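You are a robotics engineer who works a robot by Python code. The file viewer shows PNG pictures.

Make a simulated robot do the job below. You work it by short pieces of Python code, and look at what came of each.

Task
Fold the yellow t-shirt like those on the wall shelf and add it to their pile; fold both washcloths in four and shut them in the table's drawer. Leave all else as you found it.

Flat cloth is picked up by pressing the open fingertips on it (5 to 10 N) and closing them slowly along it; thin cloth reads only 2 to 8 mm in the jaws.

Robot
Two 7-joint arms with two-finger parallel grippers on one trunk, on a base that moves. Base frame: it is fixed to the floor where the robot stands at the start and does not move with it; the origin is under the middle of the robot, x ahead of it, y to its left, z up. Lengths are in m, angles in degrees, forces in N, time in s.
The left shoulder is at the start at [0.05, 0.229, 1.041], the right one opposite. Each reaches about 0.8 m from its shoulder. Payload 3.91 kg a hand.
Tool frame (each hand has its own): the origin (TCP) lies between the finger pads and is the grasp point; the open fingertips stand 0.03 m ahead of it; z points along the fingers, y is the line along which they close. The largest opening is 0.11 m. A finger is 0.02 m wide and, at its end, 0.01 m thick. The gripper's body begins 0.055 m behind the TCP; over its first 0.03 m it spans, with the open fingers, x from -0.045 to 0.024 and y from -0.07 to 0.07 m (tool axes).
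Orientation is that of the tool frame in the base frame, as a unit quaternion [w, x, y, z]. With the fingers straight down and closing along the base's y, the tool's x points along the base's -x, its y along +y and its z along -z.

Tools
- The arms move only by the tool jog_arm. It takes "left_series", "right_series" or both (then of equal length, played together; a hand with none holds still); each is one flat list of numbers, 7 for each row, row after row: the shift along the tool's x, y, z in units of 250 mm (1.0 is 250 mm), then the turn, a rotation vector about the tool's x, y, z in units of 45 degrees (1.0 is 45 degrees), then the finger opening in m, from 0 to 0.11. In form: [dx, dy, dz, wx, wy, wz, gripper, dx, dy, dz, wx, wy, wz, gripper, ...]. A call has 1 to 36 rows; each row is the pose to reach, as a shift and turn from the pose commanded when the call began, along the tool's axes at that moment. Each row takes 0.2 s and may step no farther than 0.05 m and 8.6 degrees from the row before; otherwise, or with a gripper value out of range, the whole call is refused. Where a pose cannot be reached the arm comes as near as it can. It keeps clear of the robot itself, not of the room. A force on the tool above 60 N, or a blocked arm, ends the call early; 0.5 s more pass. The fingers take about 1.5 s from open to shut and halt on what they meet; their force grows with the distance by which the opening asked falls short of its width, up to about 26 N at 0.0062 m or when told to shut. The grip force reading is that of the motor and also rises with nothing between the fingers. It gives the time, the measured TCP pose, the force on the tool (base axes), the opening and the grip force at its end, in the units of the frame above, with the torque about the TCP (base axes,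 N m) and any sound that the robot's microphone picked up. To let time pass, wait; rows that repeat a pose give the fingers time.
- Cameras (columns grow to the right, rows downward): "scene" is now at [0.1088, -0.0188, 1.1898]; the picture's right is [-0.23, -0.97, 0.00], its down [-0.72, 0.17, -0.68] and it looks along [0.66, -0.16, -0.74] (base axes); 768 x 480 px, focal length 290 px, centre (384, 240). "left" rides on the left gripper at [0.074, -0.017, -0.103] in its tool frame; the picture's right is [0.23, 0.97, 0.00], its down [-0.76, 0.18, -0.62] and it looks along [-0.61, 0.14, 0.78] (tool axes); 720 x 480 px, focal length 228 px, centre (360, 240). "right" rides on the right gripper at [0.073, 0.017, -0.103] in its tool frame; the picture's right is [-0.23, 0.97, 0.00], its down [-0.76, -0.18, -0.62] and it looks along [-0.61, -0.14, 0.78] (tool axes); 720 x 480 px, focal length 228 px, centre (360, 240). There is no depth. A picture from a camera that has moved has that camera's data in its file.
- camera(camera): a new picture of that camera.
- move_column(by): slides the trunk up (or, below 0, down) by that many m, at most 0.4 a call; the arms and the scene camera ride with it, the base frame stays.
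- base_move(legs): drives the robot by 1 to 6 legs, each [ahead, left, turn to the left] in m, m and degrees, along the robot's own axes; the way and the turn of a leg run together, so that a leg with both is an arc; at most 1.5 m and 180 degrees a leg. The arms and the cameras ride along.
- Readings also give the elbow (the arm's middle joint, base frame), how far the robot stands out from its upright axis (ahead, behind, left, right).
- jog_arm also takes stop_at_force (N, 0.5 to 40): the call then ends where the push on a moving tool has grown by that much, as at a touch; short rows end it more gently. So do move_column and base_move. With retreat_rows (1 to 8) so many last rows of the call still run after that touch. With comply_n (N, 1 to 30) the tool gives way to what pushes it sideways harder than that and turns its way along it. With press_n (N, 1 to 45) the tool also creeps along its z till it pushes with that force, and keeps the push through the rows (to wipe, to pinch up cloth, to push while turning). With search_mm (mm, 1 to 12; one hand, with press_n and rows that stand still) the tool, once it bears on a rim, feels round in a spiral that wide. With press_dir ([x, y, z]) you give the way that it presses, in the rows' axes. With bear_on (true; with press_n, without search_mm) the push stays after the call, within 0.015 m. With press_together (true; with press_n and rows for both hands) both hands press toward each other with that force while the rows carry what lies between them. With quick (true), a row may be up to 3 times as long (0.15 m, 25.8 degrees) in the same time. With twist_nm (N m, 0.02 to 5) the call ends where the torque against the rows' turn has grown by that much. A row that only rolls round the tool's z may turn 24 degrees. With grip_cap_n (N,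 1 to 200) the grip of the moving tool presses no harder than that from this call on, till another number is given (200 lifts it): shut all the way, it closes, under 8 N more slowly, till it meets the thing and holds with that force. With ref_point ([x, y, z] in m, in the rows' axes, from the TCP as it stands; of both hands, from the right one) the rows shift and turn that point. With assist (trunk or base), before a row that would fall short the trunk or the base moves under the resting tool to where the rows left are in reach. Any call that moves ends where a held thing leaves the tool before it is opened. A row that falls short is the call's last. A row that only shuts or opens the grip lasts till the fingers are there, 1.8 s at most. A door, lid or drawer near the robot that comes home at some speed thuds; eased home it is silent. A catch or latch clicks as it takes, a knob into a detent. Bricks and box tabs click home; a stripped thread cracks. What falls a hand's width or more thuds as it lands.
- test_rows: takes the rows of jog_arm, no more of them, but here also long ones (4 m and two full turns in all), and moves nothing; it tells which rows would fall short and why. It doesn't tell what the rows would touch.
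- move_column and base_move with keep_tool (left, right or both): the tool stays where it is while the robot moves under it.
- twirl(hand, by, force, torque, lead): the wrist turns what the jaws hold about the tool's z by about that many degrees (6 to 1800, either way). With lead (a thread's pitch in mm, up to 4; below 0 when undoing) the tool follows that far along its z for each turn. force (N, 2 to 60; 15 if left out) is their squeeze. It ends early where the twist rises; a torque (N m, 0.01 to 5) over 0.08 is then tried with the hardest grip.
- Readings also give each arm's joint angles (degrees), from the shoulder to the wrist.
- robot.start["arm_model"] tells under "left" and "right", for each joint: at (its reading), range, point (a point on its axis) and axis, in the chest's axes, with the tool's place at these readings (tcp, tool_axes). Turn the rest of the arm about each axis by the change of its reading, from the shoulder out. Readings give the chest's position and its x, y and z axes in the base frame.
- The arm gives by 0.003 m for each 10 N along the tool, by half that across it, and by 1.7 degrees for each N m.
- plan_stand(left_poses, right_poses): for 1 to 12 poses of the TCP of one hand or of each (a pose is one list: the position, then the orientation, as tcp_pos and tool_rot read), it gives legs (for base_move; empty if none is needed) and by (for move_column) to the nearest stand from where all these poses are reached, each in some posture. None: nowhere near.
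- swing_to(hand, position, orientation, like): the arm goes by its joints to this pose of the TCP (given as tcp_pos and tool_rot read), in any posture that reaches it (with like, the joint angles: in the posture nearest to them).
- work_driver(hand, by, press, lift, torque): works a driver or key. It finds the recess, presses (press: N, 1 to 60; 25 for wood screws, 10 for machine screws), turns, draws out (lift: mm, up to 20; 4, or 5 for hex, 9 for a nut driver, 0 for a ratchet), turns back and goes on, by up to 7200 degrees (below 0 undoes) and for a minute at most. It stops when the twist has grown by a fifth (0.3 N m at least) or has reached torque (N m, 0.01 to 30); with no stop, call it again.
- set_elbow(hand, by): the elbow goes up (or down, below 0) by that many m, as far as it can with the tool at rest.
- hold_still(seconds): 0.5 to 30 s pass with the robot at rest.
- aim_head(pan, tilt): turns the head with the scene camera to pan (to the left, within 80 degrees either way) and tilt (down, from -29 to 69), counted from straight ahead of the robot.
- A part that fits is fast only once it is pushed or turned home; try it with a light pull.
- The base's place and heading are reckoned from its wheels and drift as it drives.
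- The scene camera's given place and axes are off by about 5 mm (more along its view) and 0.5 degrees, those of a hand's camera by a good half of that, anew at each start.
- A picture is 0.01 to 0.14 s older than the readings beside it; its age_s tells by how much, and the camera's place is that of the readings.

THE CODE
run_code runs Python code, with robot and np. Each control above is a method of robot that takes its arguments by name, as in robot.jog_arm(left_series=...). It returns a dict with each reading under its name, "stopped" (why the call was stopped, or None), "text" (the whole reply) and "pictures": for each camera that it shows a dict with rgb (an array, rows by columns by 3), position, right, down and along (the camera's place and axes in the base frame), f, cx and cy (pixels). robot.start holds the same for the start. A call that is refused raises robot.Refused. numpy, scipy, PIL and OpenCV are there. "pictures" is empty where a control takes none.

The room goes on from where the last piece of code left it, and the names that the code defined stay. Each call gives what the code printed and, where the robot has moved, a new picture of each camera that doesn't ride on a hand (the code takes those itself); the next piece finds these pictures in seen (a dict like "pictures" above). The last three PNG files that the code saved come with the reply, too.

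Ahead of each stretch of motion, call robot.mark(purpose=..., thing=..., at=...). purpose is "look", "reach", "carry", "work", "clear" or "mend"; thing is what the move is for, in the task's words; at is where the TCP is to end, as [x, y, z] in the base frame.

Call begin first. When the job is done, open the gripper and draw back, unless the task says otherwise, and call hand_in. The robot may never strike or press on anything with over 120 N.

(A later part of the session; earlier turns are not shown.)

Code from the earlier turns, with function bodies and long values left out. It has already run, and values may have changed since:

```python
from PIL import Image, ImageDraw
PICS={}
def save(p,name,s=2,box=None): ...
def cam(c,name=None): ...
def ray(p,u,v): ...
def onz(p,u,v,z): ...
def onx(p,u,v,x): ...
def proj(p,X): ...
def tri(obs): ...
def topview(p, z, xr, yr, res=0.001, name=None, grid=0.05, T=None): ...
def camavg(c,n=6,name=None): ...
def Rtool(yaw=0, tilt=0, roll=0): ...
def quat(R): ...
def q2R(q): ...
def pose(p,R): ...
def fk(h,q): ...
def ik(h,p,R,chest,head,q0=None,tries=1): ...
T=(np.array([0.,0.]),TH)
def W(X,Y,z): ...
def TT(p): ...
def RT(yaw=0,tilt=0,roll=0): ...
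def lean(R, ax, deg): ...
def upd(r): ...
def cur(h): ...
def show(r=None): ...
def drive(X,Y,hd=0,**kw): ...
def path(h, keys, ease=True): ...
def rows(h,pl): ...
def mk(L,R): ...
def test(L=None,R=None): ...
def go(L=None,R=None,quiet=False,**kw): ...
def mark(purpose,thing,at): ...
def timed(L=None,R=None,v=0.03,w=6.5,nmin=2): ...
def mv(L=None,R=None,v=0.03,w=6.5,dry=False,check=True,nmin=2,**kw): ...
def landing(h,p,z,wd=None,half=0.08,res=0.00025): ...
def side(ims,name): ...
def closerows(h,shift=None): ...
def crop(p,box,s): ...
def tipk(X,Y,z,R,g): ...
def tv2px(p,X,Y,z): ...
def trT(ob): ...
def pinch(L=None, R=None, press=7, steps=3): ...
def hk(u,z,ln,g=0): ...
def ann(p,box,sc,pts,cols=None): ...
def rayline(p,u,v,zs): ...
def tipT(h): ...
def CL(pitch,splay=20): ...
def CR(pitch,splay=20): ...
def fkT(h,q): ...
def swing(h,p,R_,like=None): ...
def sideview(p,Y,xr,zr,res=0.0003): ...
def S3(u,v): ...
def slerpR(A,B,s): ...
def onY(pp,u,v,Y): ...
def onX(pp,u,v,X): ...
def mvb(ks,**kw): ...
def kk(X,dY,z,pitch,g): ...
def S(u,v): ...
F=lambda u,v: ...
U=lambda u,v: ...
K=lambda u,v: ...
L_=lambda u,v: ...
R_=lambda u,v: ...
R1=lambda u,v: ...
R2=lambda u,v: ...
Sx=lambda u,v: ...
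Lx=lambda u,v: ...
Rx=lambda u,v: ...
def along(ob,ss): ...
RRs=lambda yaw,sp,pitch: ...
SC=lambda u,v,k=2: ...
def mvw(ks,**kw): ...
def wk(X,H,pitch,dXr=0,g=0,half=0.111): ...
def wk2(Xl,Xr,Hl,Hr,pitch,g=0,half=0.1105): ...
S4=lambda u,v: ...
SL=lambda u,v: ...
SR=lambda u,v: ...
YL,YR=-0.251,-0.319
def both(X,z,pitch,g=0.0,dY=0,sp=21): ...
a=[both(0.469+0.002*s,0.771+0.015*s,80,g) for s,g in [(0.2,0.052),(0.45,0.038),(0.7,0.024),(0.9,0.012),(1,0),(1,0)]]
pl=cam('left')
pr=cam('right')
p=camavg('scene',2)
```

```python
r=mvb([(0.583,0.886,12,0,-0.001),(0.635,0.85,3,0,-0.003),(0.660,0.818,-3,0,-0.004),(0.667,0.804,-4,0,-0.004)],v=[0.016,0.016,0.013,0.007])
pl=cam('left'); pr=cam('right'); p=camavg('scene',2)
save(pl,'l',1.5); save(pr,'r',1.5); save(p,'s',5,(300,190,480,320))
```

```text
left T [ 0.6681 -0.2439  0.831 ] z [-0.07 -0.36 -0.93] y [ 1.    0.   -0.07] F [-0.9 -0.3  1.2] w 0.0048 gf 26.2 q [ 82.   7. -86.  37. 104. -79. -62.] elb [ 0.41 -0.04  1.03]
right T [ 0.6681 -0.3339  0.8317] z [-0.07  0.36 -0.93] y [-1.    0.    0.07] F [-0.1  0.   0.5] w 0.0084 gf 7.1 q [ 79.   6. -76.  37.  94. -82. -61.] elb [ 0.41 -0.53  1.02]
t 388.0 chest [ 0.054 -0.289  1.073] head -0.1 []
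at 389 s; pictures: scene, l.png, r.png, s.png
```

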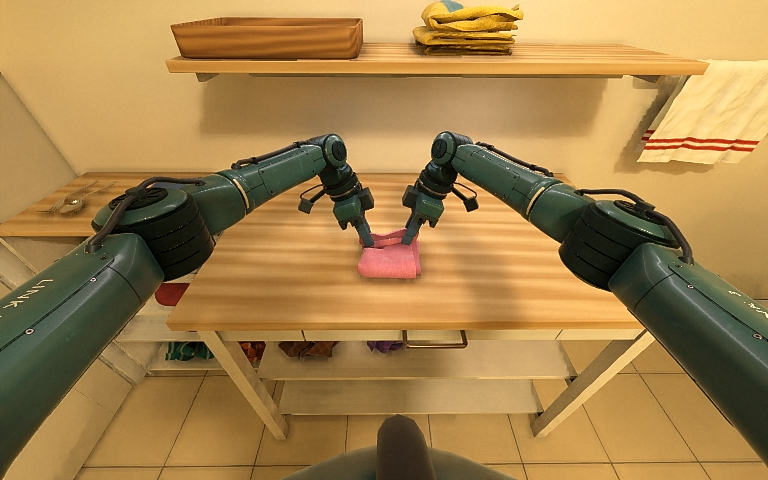

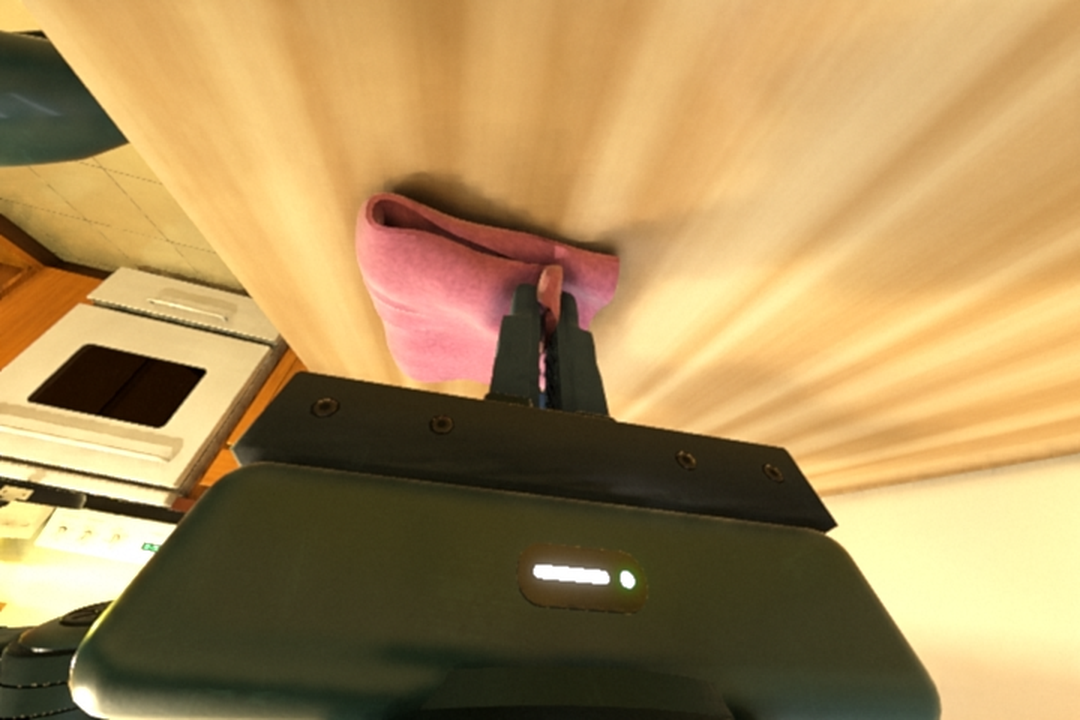

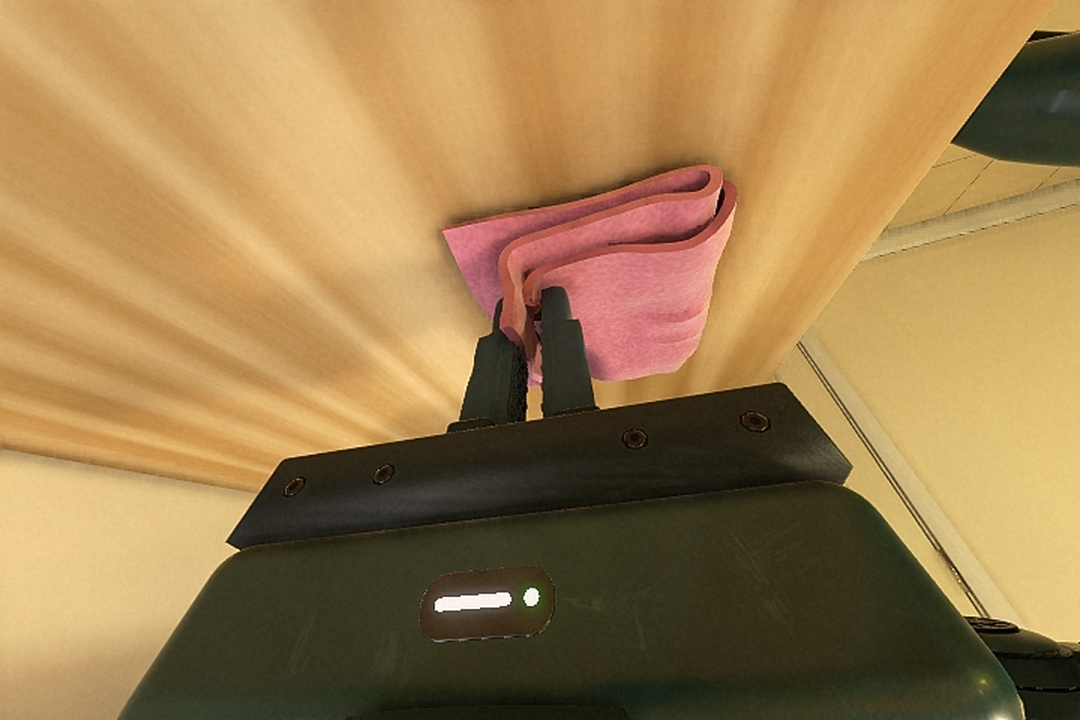

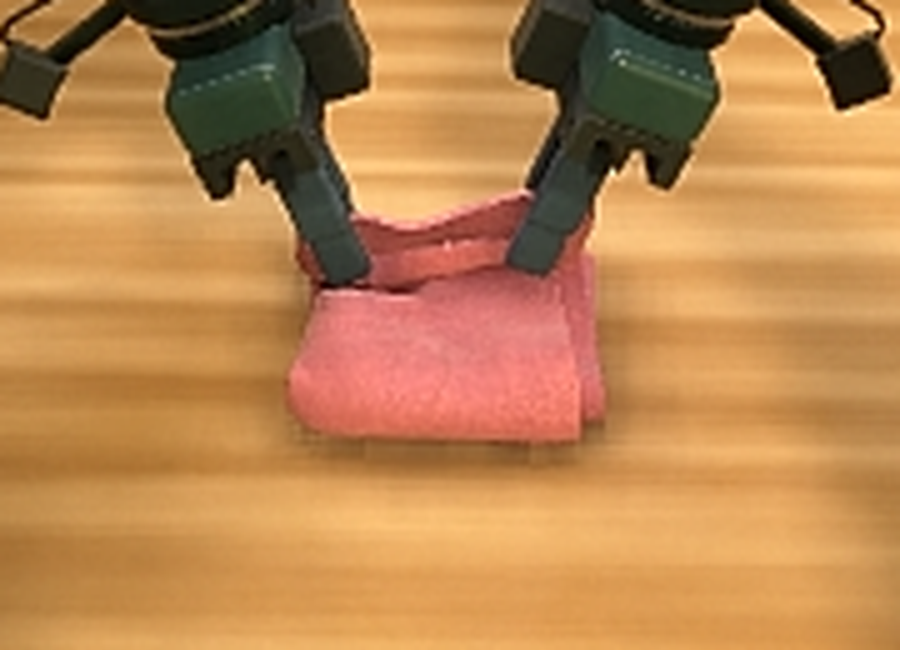

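```python
mark('clear','pink washcloth',W(0.69,-0.29,0.88))
def b2(X,zl,zr,pitch,g,w=0): return tipk(X,YL-0.004+w,zl,CL(pitch,21),g),tipk(X,YR-0.004-w,zr,CR(pitch,21),g)
a=[b2(0.668,0.806,0.803,-4,0.016),b2(0.670,0.807,0.802,-3,0.02),b2(0.679,0.808,0.801,0,0.02),b2(0.690,0.808,0.801,3,0.02),b2(0.701,0.808,0.801,6,0.02),b2(0.712,0.81,0.803,9,0.02),b2(0.72,0.82,0.815,11,0.02,0.003),b2(0.72,0.84,0.838,13,0.025,0.012),b2(0.71,0.86,0.86,14,0.03,0.03)]
r=go([x[0] for x in a],[x[1] for x in a])
pl=cam('left'); pr=cam('right'); p=camavg('scene',3)
save(pl,'l',1.5); save(pr,'r',1.5); save(p,'s',6,(320,200,460,300))
```

```text
left T [ 0.7037 -0.2145  0.887 ] z [ 0.23 -0.36 -0.91] y [ 0.97 -0.    0.24] F [-0.3  0.6 -1.4] w 0.0305 gf 0.1 q [ 88.  18. -89.  54.  98. -66. -59.] elb [0.41 0.01 1.06]
right T [ 0.7028 -0.3645  0.8873] z [ 0.23  0.36 -0.9 ] y [-0.97  0.   -0.25] F [ 0.1 -0.   0.3] w 0.0305 gf 0.1 q [ 83.  17. -78.  54.  88. -71. -58.] elb [ 0.4  -0.59  1.04]
t 391.2 chest [ 0.055 -0.289  1.073] head -0.1 []
at 391 s; pictures: scene, l.png, r.png, s.png
```

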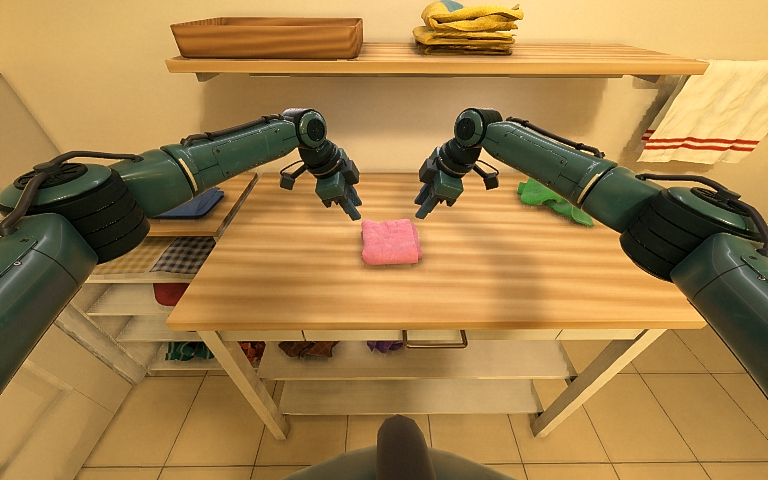

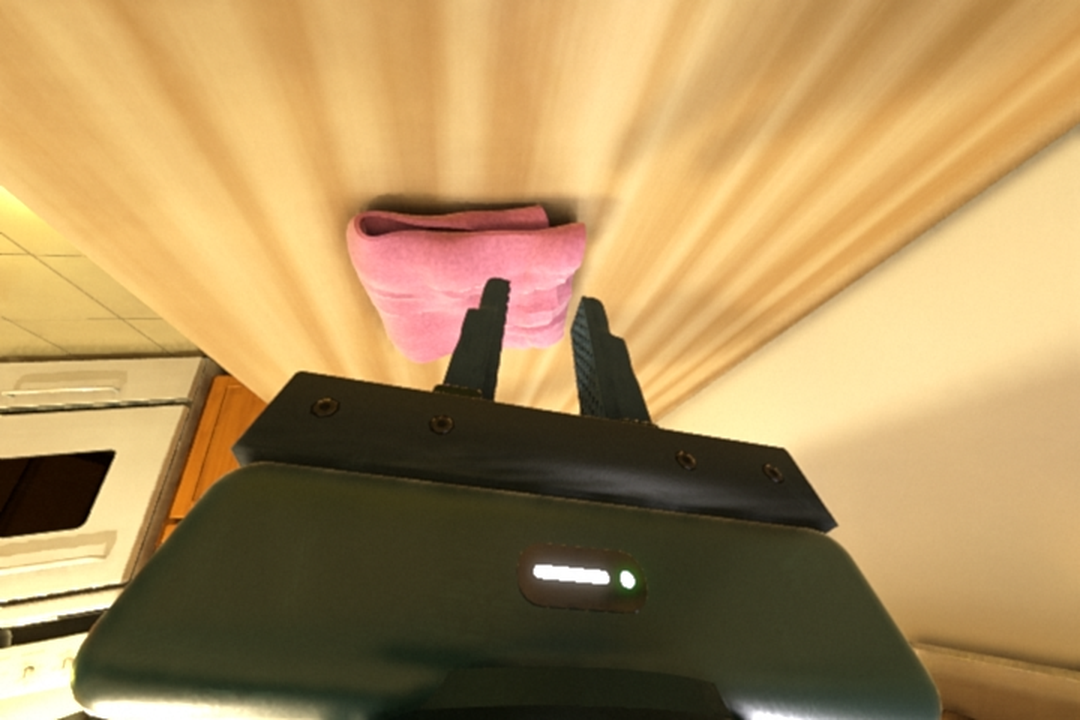

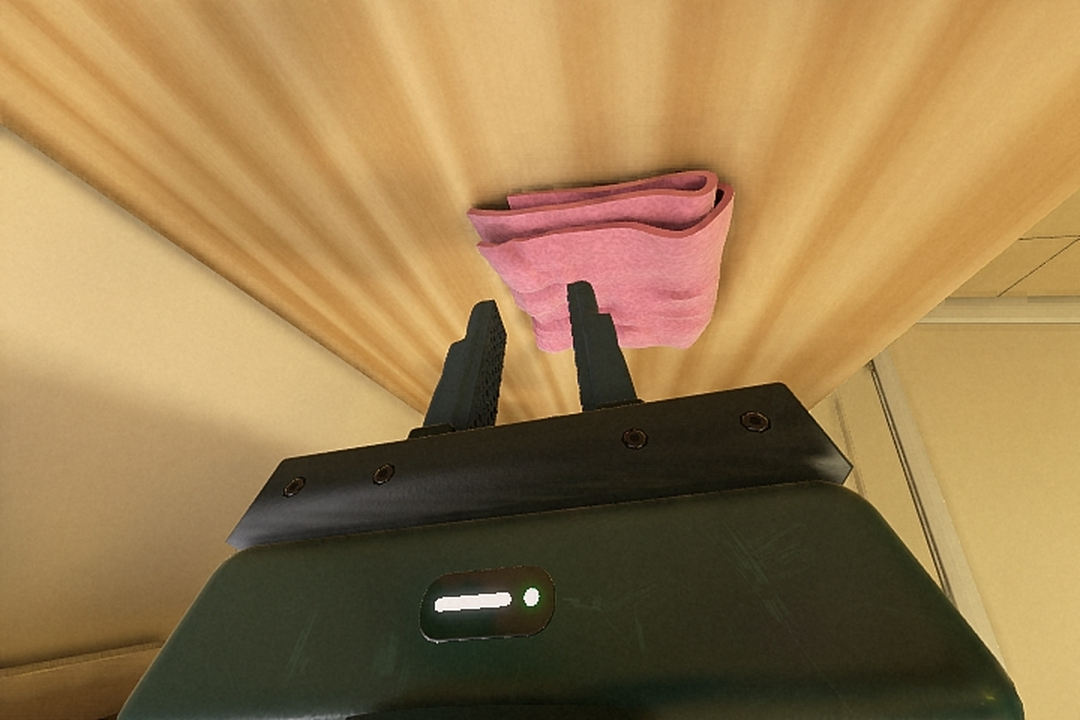

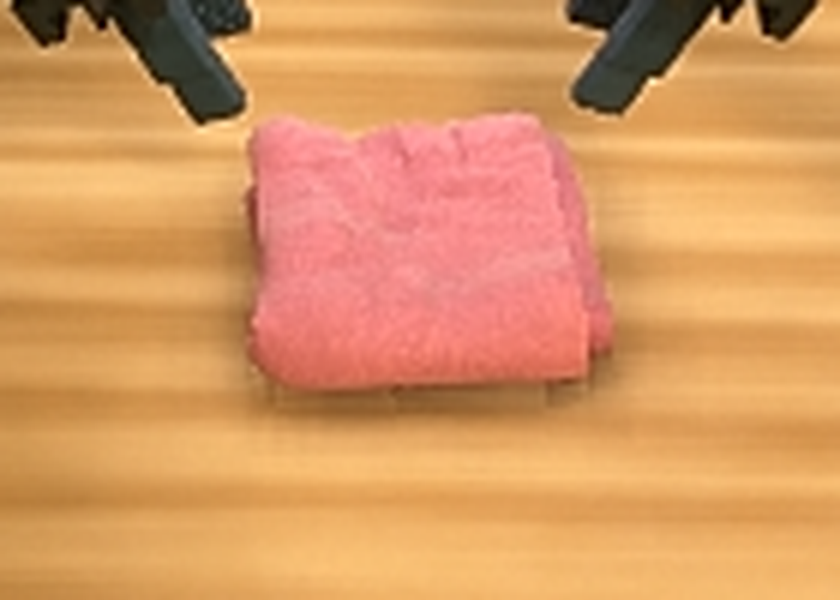

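```python
f=lambda q,u,v,z:np.round(TT(onz(q,u/1.5,v/1.5,z)),4)
print('L: top end',f(pl,584,224,0.797),'bottom end',f(pl,542,206,0.785),'nose',f(pl,349,225,0.795))
print('R: top end',f(pr,478,245,0.795),'2nd',f(pr,468,211,0.79),'bottom end',f(pr,508,196,0.784),'nose',f(pr,734,195,0.79))
ims=[]
for q in (pl,p,pr):
    topview(q,0.792,(0.56,0.80),(-0.40,-0.20),0.0005,'tmp',0.02,T); ims.append(Image.open('tmp.png').copy())
side(ims,'tv')
```

```text
L: top end [ 0.7471 -0.2288  0.797 ] bottom end [ 0.7244 -0.2283  0.785 ] nose [ 0.6245 -0.2411  0.795 ]
R: top end [ 0.7657 -0.3316  0.795 ] 2nd [ 0.765  -0.3526  0.79  ] bottom end [ 0.7407 -0.3556  0.784 ] nose [ 0.6257 -0.3498  0.79  ]
at 391 s; pictures: tmp.png, tv.png
```

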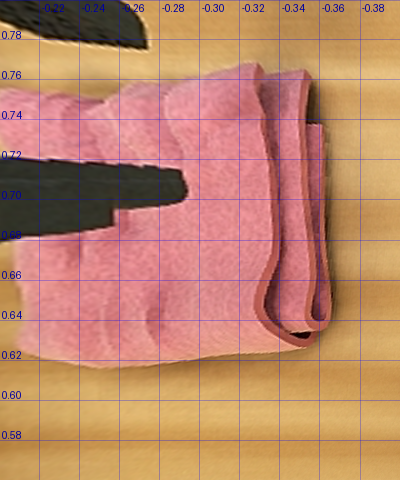

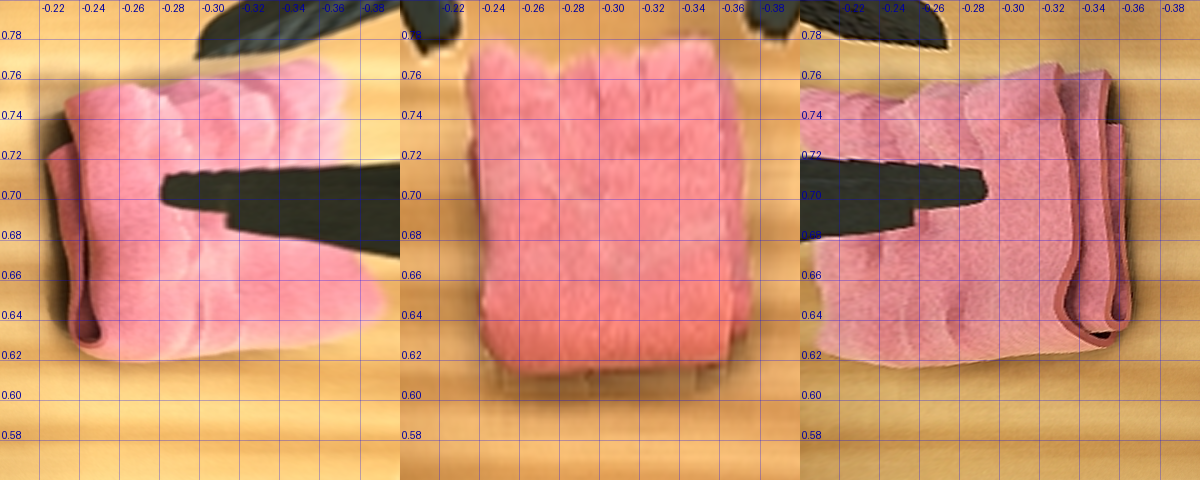

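```python
save(PICS['pkr2'],'a',5,(55,140,285,290)); save(PICS['pkr'],'b',6,(350,0,500,150)); save(PICS['pk0'],'c',10,(360,130,455,215))
```

```text
at 391 s; pictures: a.png, b.png, c.png
```

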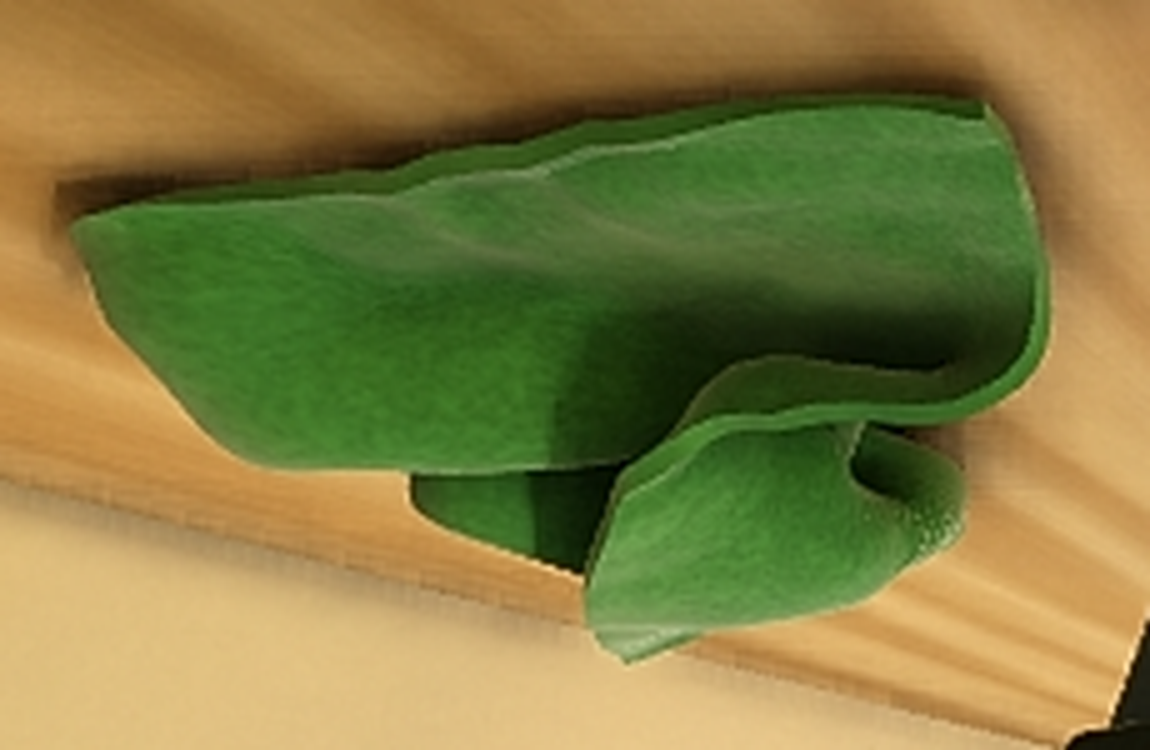

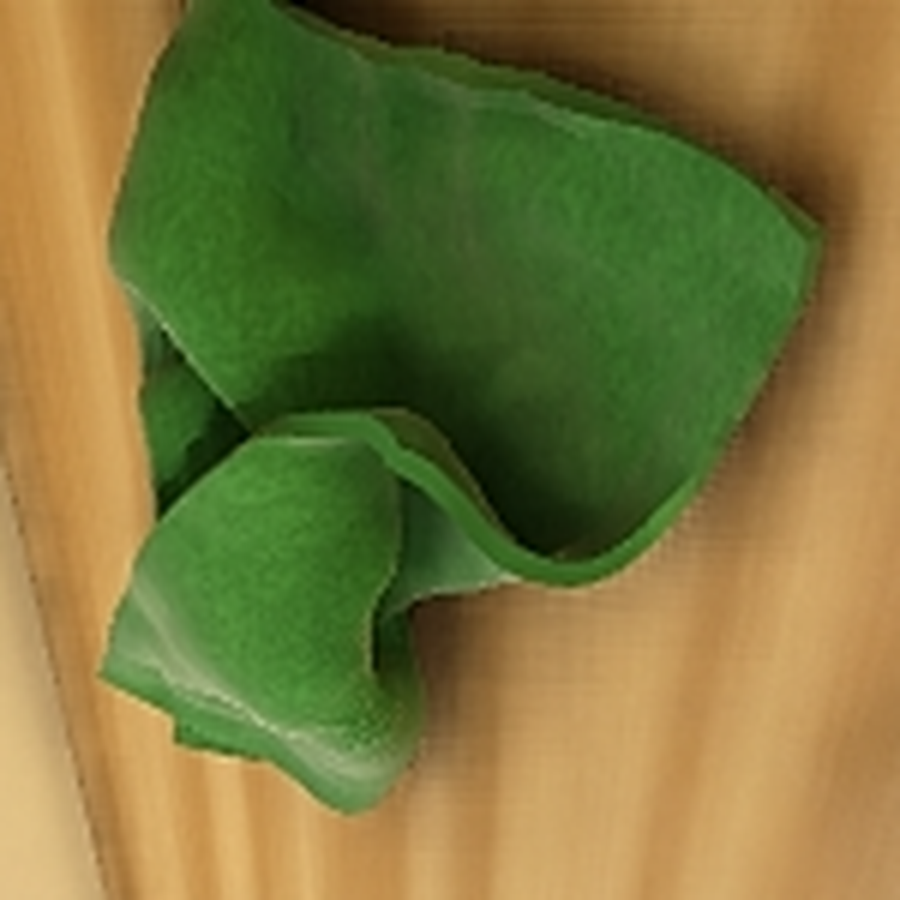

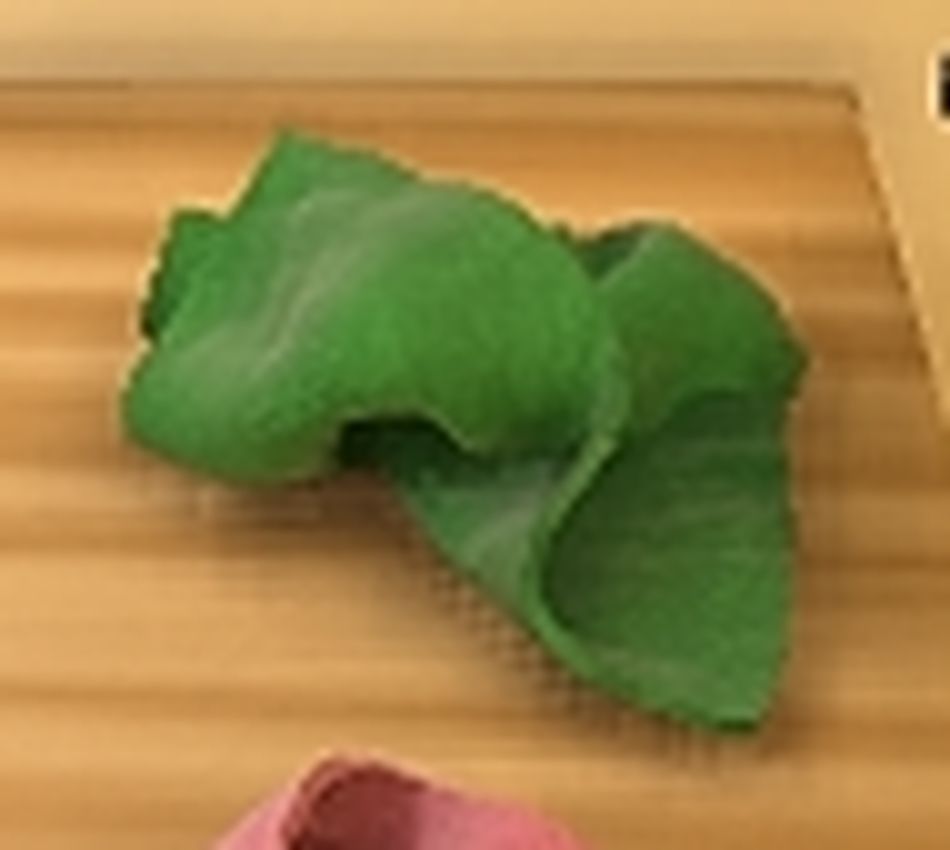

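```python
Rp=CL(12,18)
mark('reach','pink washcloth',tipk(0.685,-0.297,0.795,Rp,0)[0])
r=mv([tipk(0.692,-0.275,0.835,CL(13,19),0.014),tipk(0.685,-0.297,0.808,Rp,0.012)],
     [tipk(0.705,-0.40,0.865,CR(20,20),0.02),tipk(0.70,-0.44,0.868,CR(26,18),0.012)],v=0.02)
dn=lambda h:[float(v) for v in cur(h)[1].T@np.array([0,0,-1.0])]
r=go([(2,tipk(0.685,-0.297,0.799,Rp,0)[0],Rp,0.012),(2,None,None,0.012)],None,press_n=2.5,press_dir=dn('left'))
t=tipT('left'); print(t)
mark('carry','pink washcloth',tipk(t[0]-0.176,t[1],t[2],Rp,0)[0])
r=go([(10,tipk(t[0]-0.176,t[1]+0.005,t[2],Rp,0)[0],Rp,0.012)],None,press_n=2.5,press_dir=dn('left'))
p=camavg('scene',3); pl=cam('left'); save(p,'s',4,(280,190,520,380)); save(pl,'l',1.5)
```

```text
left T [ 0.6791 -0.2873  0.8351] z [ 0.19 -0.31 -0.93] y [0.98 0.   0.2 ] F [-0.5  0.1 -1.7] w 0.011 gf 0.0 q [ 84.   8. -92.  52.  93. -64. -50.] elb [ 0.41 -0.04  1.04]
right T [ 0.6877 -0.4496  0.8939] z [ 0.42  0.3  -0.86] y [-0.9  -0.   -0.44] F [0.3 0.2 0.2] w 0.0118 gf 0.2 q [ 82.  36. -79.  76.  80. -63. -54.] elb [ 0.37 -0.68  1.04]
t 392.8 chest [ 0.055 -0.289  1.073] head -0.1 []
left T [ 0.6787 -0.2871  0.825 ] z [ 0.19 -0.31 -0.93] y [0.98 0.   0.2 ] F [-0.9  0.7  3. ] w 0.0108 gf 0.0 q [ 83.   8. -92.  51.  92. -63. -50.] elb [ 0.41 -0.04  1.04]
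right T [ 0.6874 -0.4495  0.8941] z [ 0.41  0.31 -0.86] y [-0.9  -0.   -0.43] F [0.  0.2 0.2] w 0.0118 gf 0.1 q [ 82.  36. -79.  76.  80. -63. -54.] elb [ 0.37 -0.68  1.04]
t 393.8 chest [ 0.054 -0.289  1.073] head -0.1 []
[ 0.6845 -0.2964  0.7971]
left T [ 0.5038 -0.2831  0.8259] z [ 0.21 -0.31 -0.93] y [0.98 0.   0.22] F [2.  0.9 3.3] w 0.0106 gf 0.0 q [ 84.  27. -96. 105.  73. -63. -10.] elb [0.39 0.06 1.04]
right T [ 0.6876 -0.4495  0.8939] z [ 0.41  0.31 -0.86] y [-0.9  -0.   -0.43] F [0.1 0.2 0.2] w 0.0118 gf 0.1 q [ 82.  36. -79.  76.  80. -63. -54.] elb [ 0.37 -0.68  1.04]
t 396.3 chest [ 0.055 -0.289  1.073] head -0.1 []
at 396 s; pictures: scene, s.png, l.png
```

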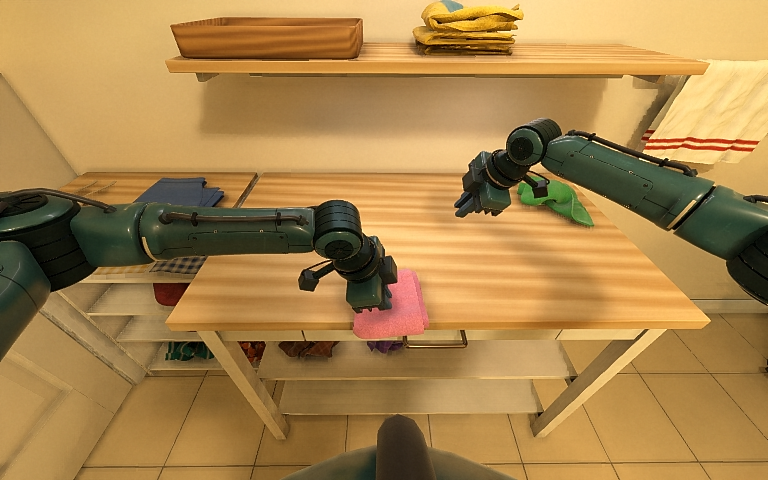

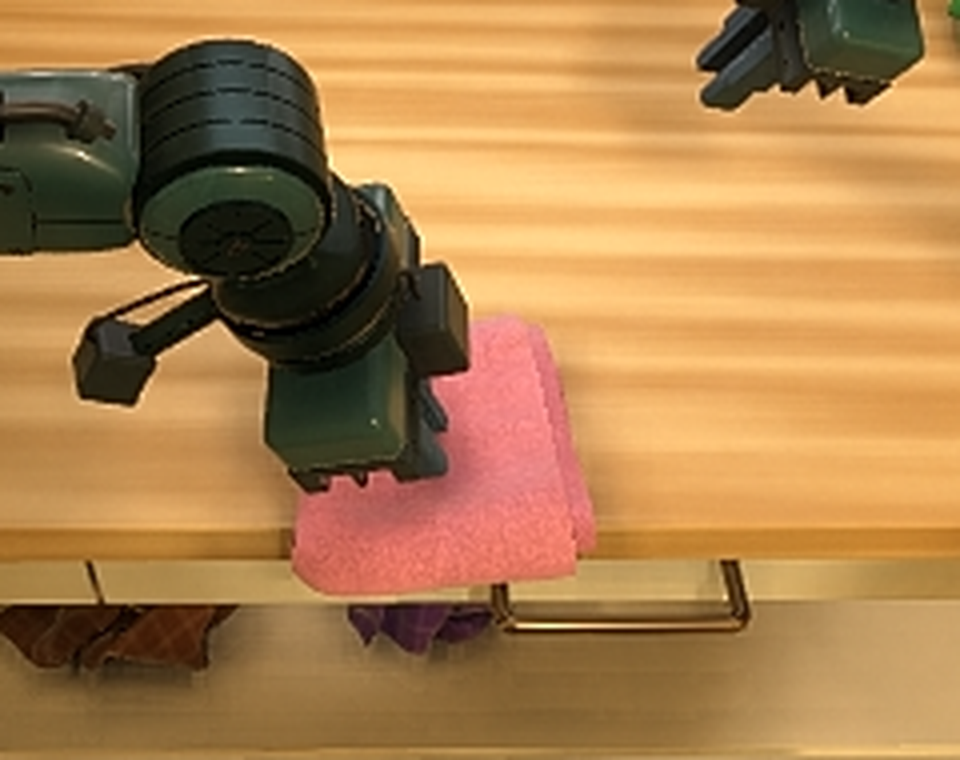

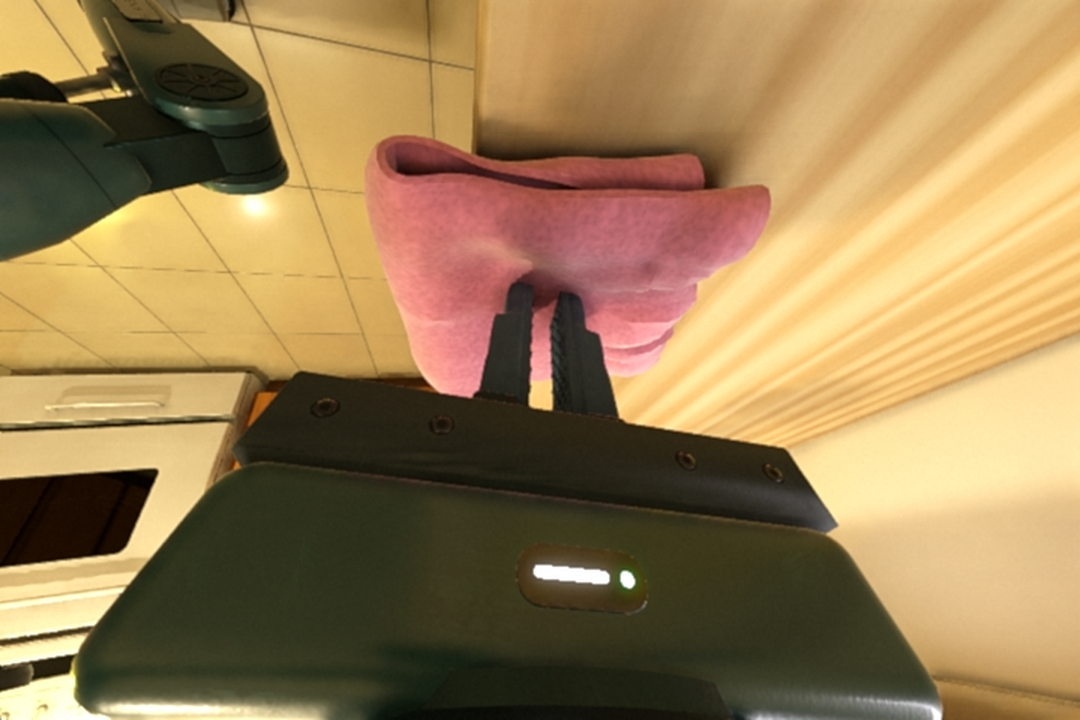

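```python
mark('clear','pink washcloth',W(0.49,-0.27,0.89))
r=mv([tipk(0.508,-0.29,0.83,CL(14,18),0.03),tipk(0.495,-0.28,0.865,CL(24,18),0.05)],None,v=0.02)
mark('reach','green washcloth',W(0.79,-0.80,0.82))
r=drive(0.055,-0.62,0); show(r)
p=camavg('scene',4); pr=camavg('right',3); pl=cam('left'); save(p,'s',2); save(pr,'r',1.5)
topview(p,0.782,(0.70,1.02),(-0.90,-0.65),0.0004,'tv',0.02,T)
```

```text
left T [ 0.4833 -0.2715  0.8893] z [ 0.38 -0.31 -0.87] y [0.92 0.   0.4 ] F [-0.4  1.4 -1.8] w 0.0504 gf 0.0 q [ 90.  32. -94. 120.  65. -68.  -0.] elb [0.38 0.09 1.07]
right T [ 0.6877 -0.4494  0.8939] z [ 0.41  0.31 -0.86] y [-0.9  -0.   -0.43] F [0.1 0.2 0.1] w 0.0118 gf 0.0 q [ 82.  36. -79.  76.  80. -63. -54.] elb [ 0.37 -0.68  1.04]
t 397.7 chest [ 0.055 -0.289  1.073] head -0.1 []
left T [ 0.4815 -0.6031  0.8888] z [ 0.38 -0.31 -0.87] y [ 0.92 -0.    0.4 ] F [ 0.3  0.9 -1.9] w 0.0504 gf 0.2 q [ 90.  32. -94. 119.  65. -68.  -1.] elb [ 0.38 -0.25  1.07]
right T [ 0.6857 -0.781   0.894 ] z [ 0.41  0.3  -0.86] y [-0.9   0.   -0.44] F [0.2 0.1 0.3] w 0.0118 gf 0.1 q [ 82.  36. -79.  76.  80. -63. -54.] elb [ 0.36 -1.01  1.04]
t 401.2 chest [ 0.053 -0.619  1.073] head -0.3 []
at 401 s; pictures: scene, s.png, r.png, tv.png
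```

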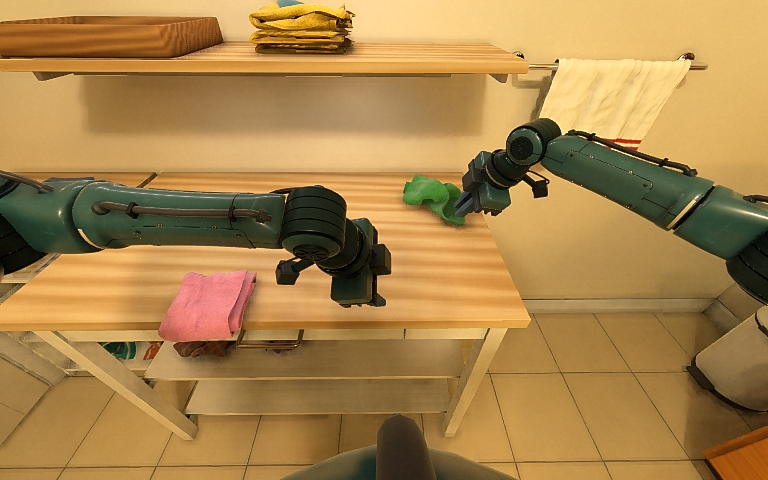

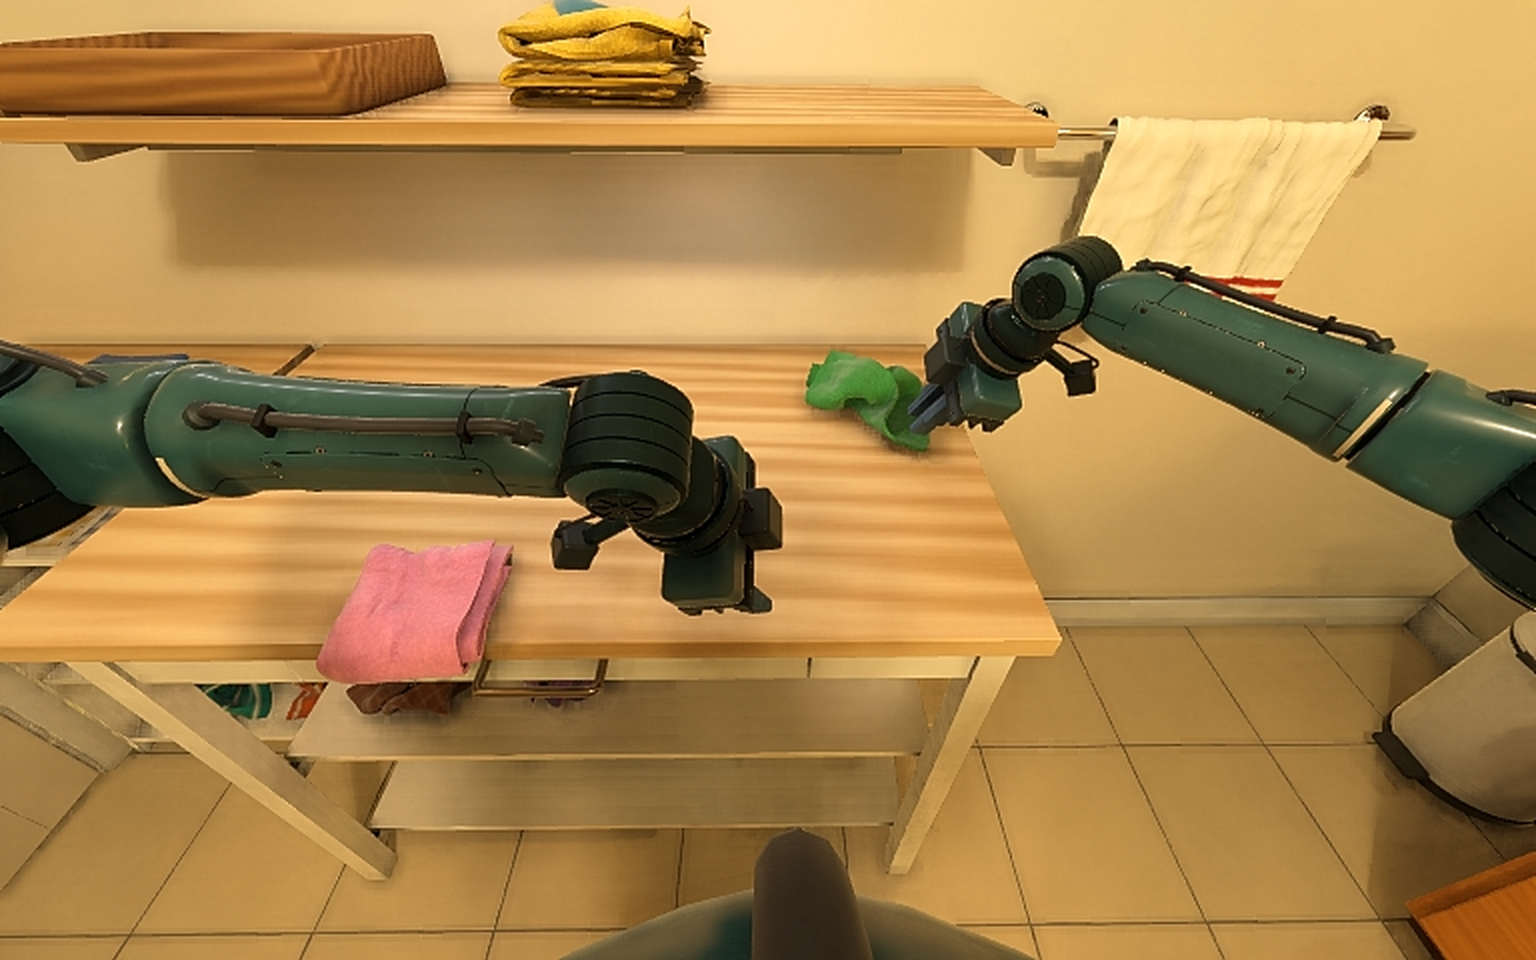

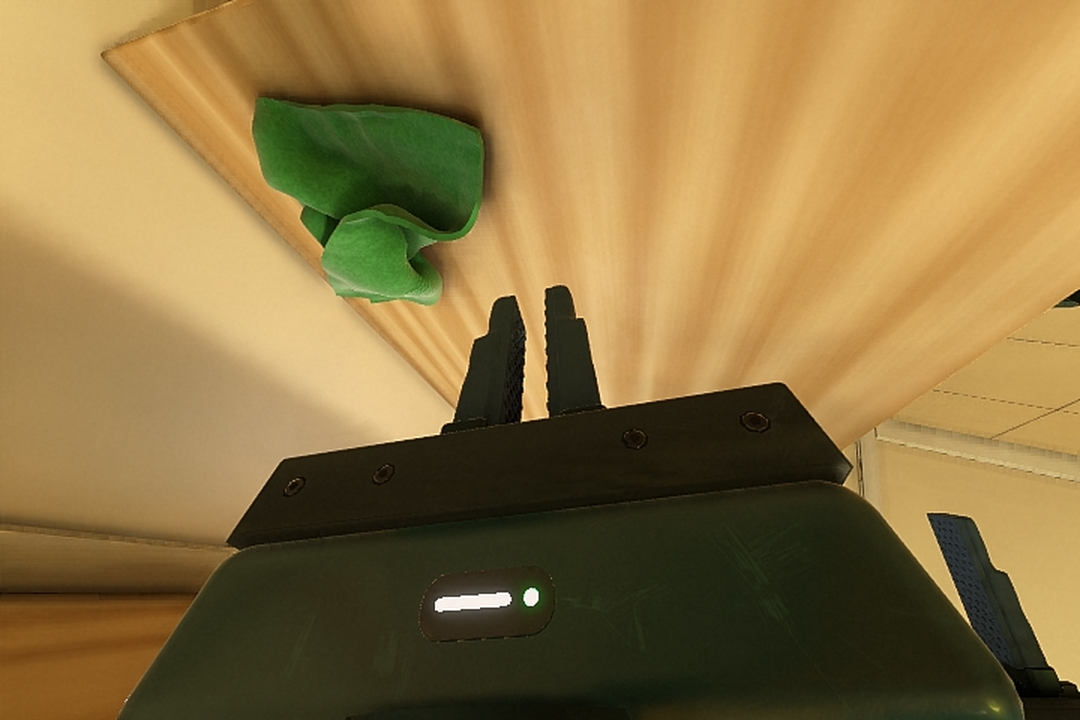

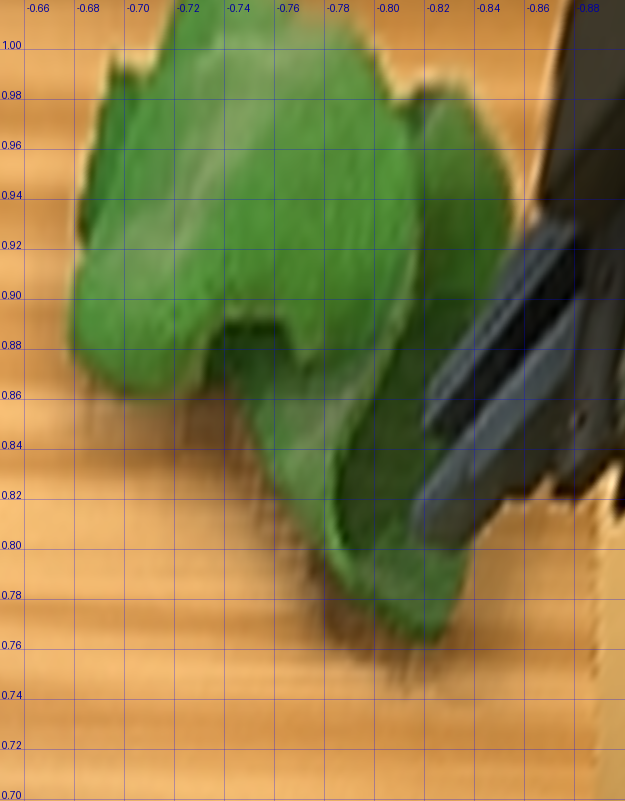

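```python
print('G1',np.round(TT(onz(pr,481/1.5,128/1.5,0.783)),4),'E1',[np.round(TT(onz(pr,u/1.5,v/1.5,0.783)),3) for u,v in [(430,112),(380,105),(300,102)]])
print('table edge',np.round(TT(onz(pr,950/1.5,378/1.5,0.778)),4),np.round(TT(onz(p,400,320.5,0.778)),4))
topview(pr,0.783,(0.72,0.92),(-0.87,-0.72),0.0003,'tv',0.02,T)
Rg=CR(38,14); RL1=lean(CL(0,72),'Z',20)
kl=[tipk(0.51,-0.52,0.91,slerpR(cur('left')[1],RL1,0.5),0.045),tipk(0.53,-0.46,0.955,RL1,0.04)]
kr=[tipk(0.775,-0.80,0.84,CR(35,15),0.0),tipk(0.826,-0.802,0.80,Rg,0.0)]
mv(kl,kr,v=0.02,dry=True)
```

```text
G1 [ 0.7585 -0.8066  0.783 ] E1 [array([ 0.787, -0.816,  0.783]), array([ 0.82 , -0.821,  0.783]), array([ 0.883, -0.827,  0.783])]
table edge [ 0.4838 -0.6501  0.778 ] [ 0.4822 -0.6504  0.778 ]
ok 11 rows
at 401 s; pictures: scene, tv.png
```

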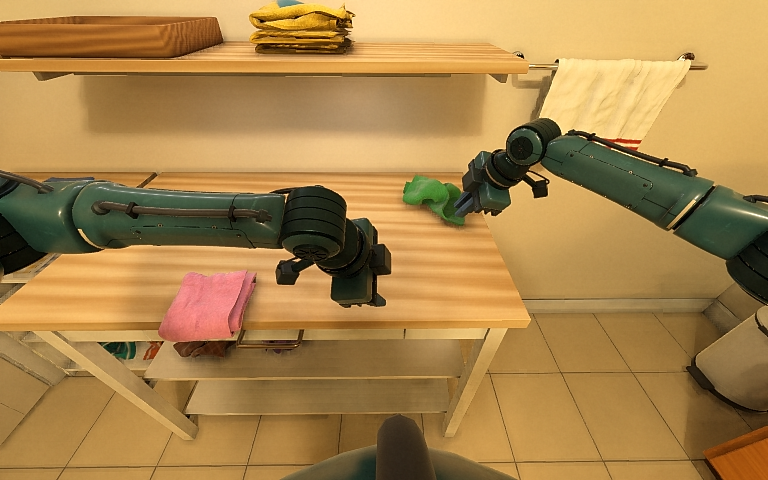

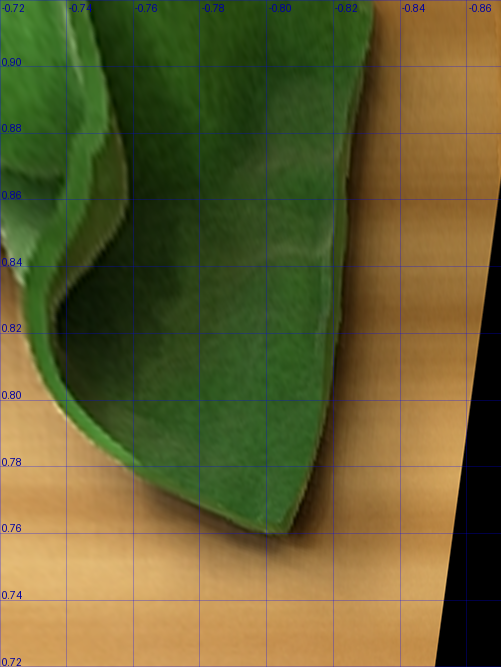

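```python
kr=[tipk(0.778,-0.797,0.842,CR(35,15),0.012),tipk(0.828,-0.800,0.806,Rg,0.012)]
r=mv(kl,kr,v=0.02)
r=go(None,[(2,tipk(0.828,-0.800,0.797,Rg,0)[0],Rg,0.012),(2,None,None,0.012)],press_n=3,press_dir=dn('right'))
t=tipT('right'); print(t)
mark('work','green washcloth',tipk(0.512,-0.675,t[2],Rg,0)[0])
r=go(None,[(17,tipk(0.513,-0.675,t[2],Rg,0)[0],Rg,0.012)],press_n=3,press_dir=dn('right'))
p=camavg('scene',3); pr=cam('right'); save(p,'s',4,(300,190,540,380)); save(pr,'r',1.5)
topview(pr,0.783,(0.40,0.60),(-0.75,-0.60),0.0003,'tv',0.02,T)
```

```text
left T [ 0.5208 -0.4338  0.9646] z [ 0.33 -0.89 -0.31] y [ 0.94  0.34 -0.  ] F [ 0.7  0.9 -3.8] w 0.0413 gf 0.0 q [ 63.  73. -68. 111. 142. -37. -66.] elb [ 0.21 -0.1   1.03]
right T [ 0.8097 -0.8072  0.8288] z [ 0.6   0.24 -0.77] y [-0.79 -0.01 -0.61] F [-0.2  0.1  0.4] w 0.0118 gf 0.2 q [ 77.  13. -74.  27.  81. -45. -86.] elb [ 0.4  -0.9   1.01]
t 403.9 chest [ 0.053 -0.619  1.073] head -0.3 []
left T [ 0.5208 -0.4337  0.9647] z [ 0.33 -0.89 -0.31] y [0.94 0.34 0.  ] F [ 0.7  0.9 -3.8] w 0.0413 gf 0.0 q [ 63.  73. -68. 111. 141. -37. -65.] elb [ 0.21 -0.1   1.03]
right T [ 0.8103 -0.8073  0.8159] z [ 0.6   0.24 -0.76] y [-0.79  0.01 -0.61] F [ 0.3 -0.1  0.4] w 0.0118 gf 0.0 q [ 76.  11. -72.  23.  82. -44. -88.] elb [ 0.4  -0.89  1.  ]
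t 405.0 chest [ 0.053 -0.62   1.073] head -0.3 []
[ 0.8282 -0.8     0.793 ]
left T [ 0.5207 -0.4336  0.9646] z [ 0.32 -0.89 -0.31] y [ 0.94  0.34 -0.  ] F [ 0.6  0.8 -3.8] w 0.0413 gf 0.1 q [ 63.  73. -68. 111. 141. -37. -65.] elb [ 0.21 -0.1   1.03]
right T [ 0.4947 -0.6832  0.8174] z [ 0.6   0.24 -0.76] y [-0.78  0.01 -0.62] F [ 1.4 -0.5  3.4] w 0.0113 gf 0.0 q [ 61.  38. -83. 124.  29. -75.  -7.] elb [ 0.33 -1.02  0.95]
t 408.8 chest [ 0.053 -0.619  1.073] head -0.3 []
at 409 s; pictures: scene, s.png, r.png, tv.png
```

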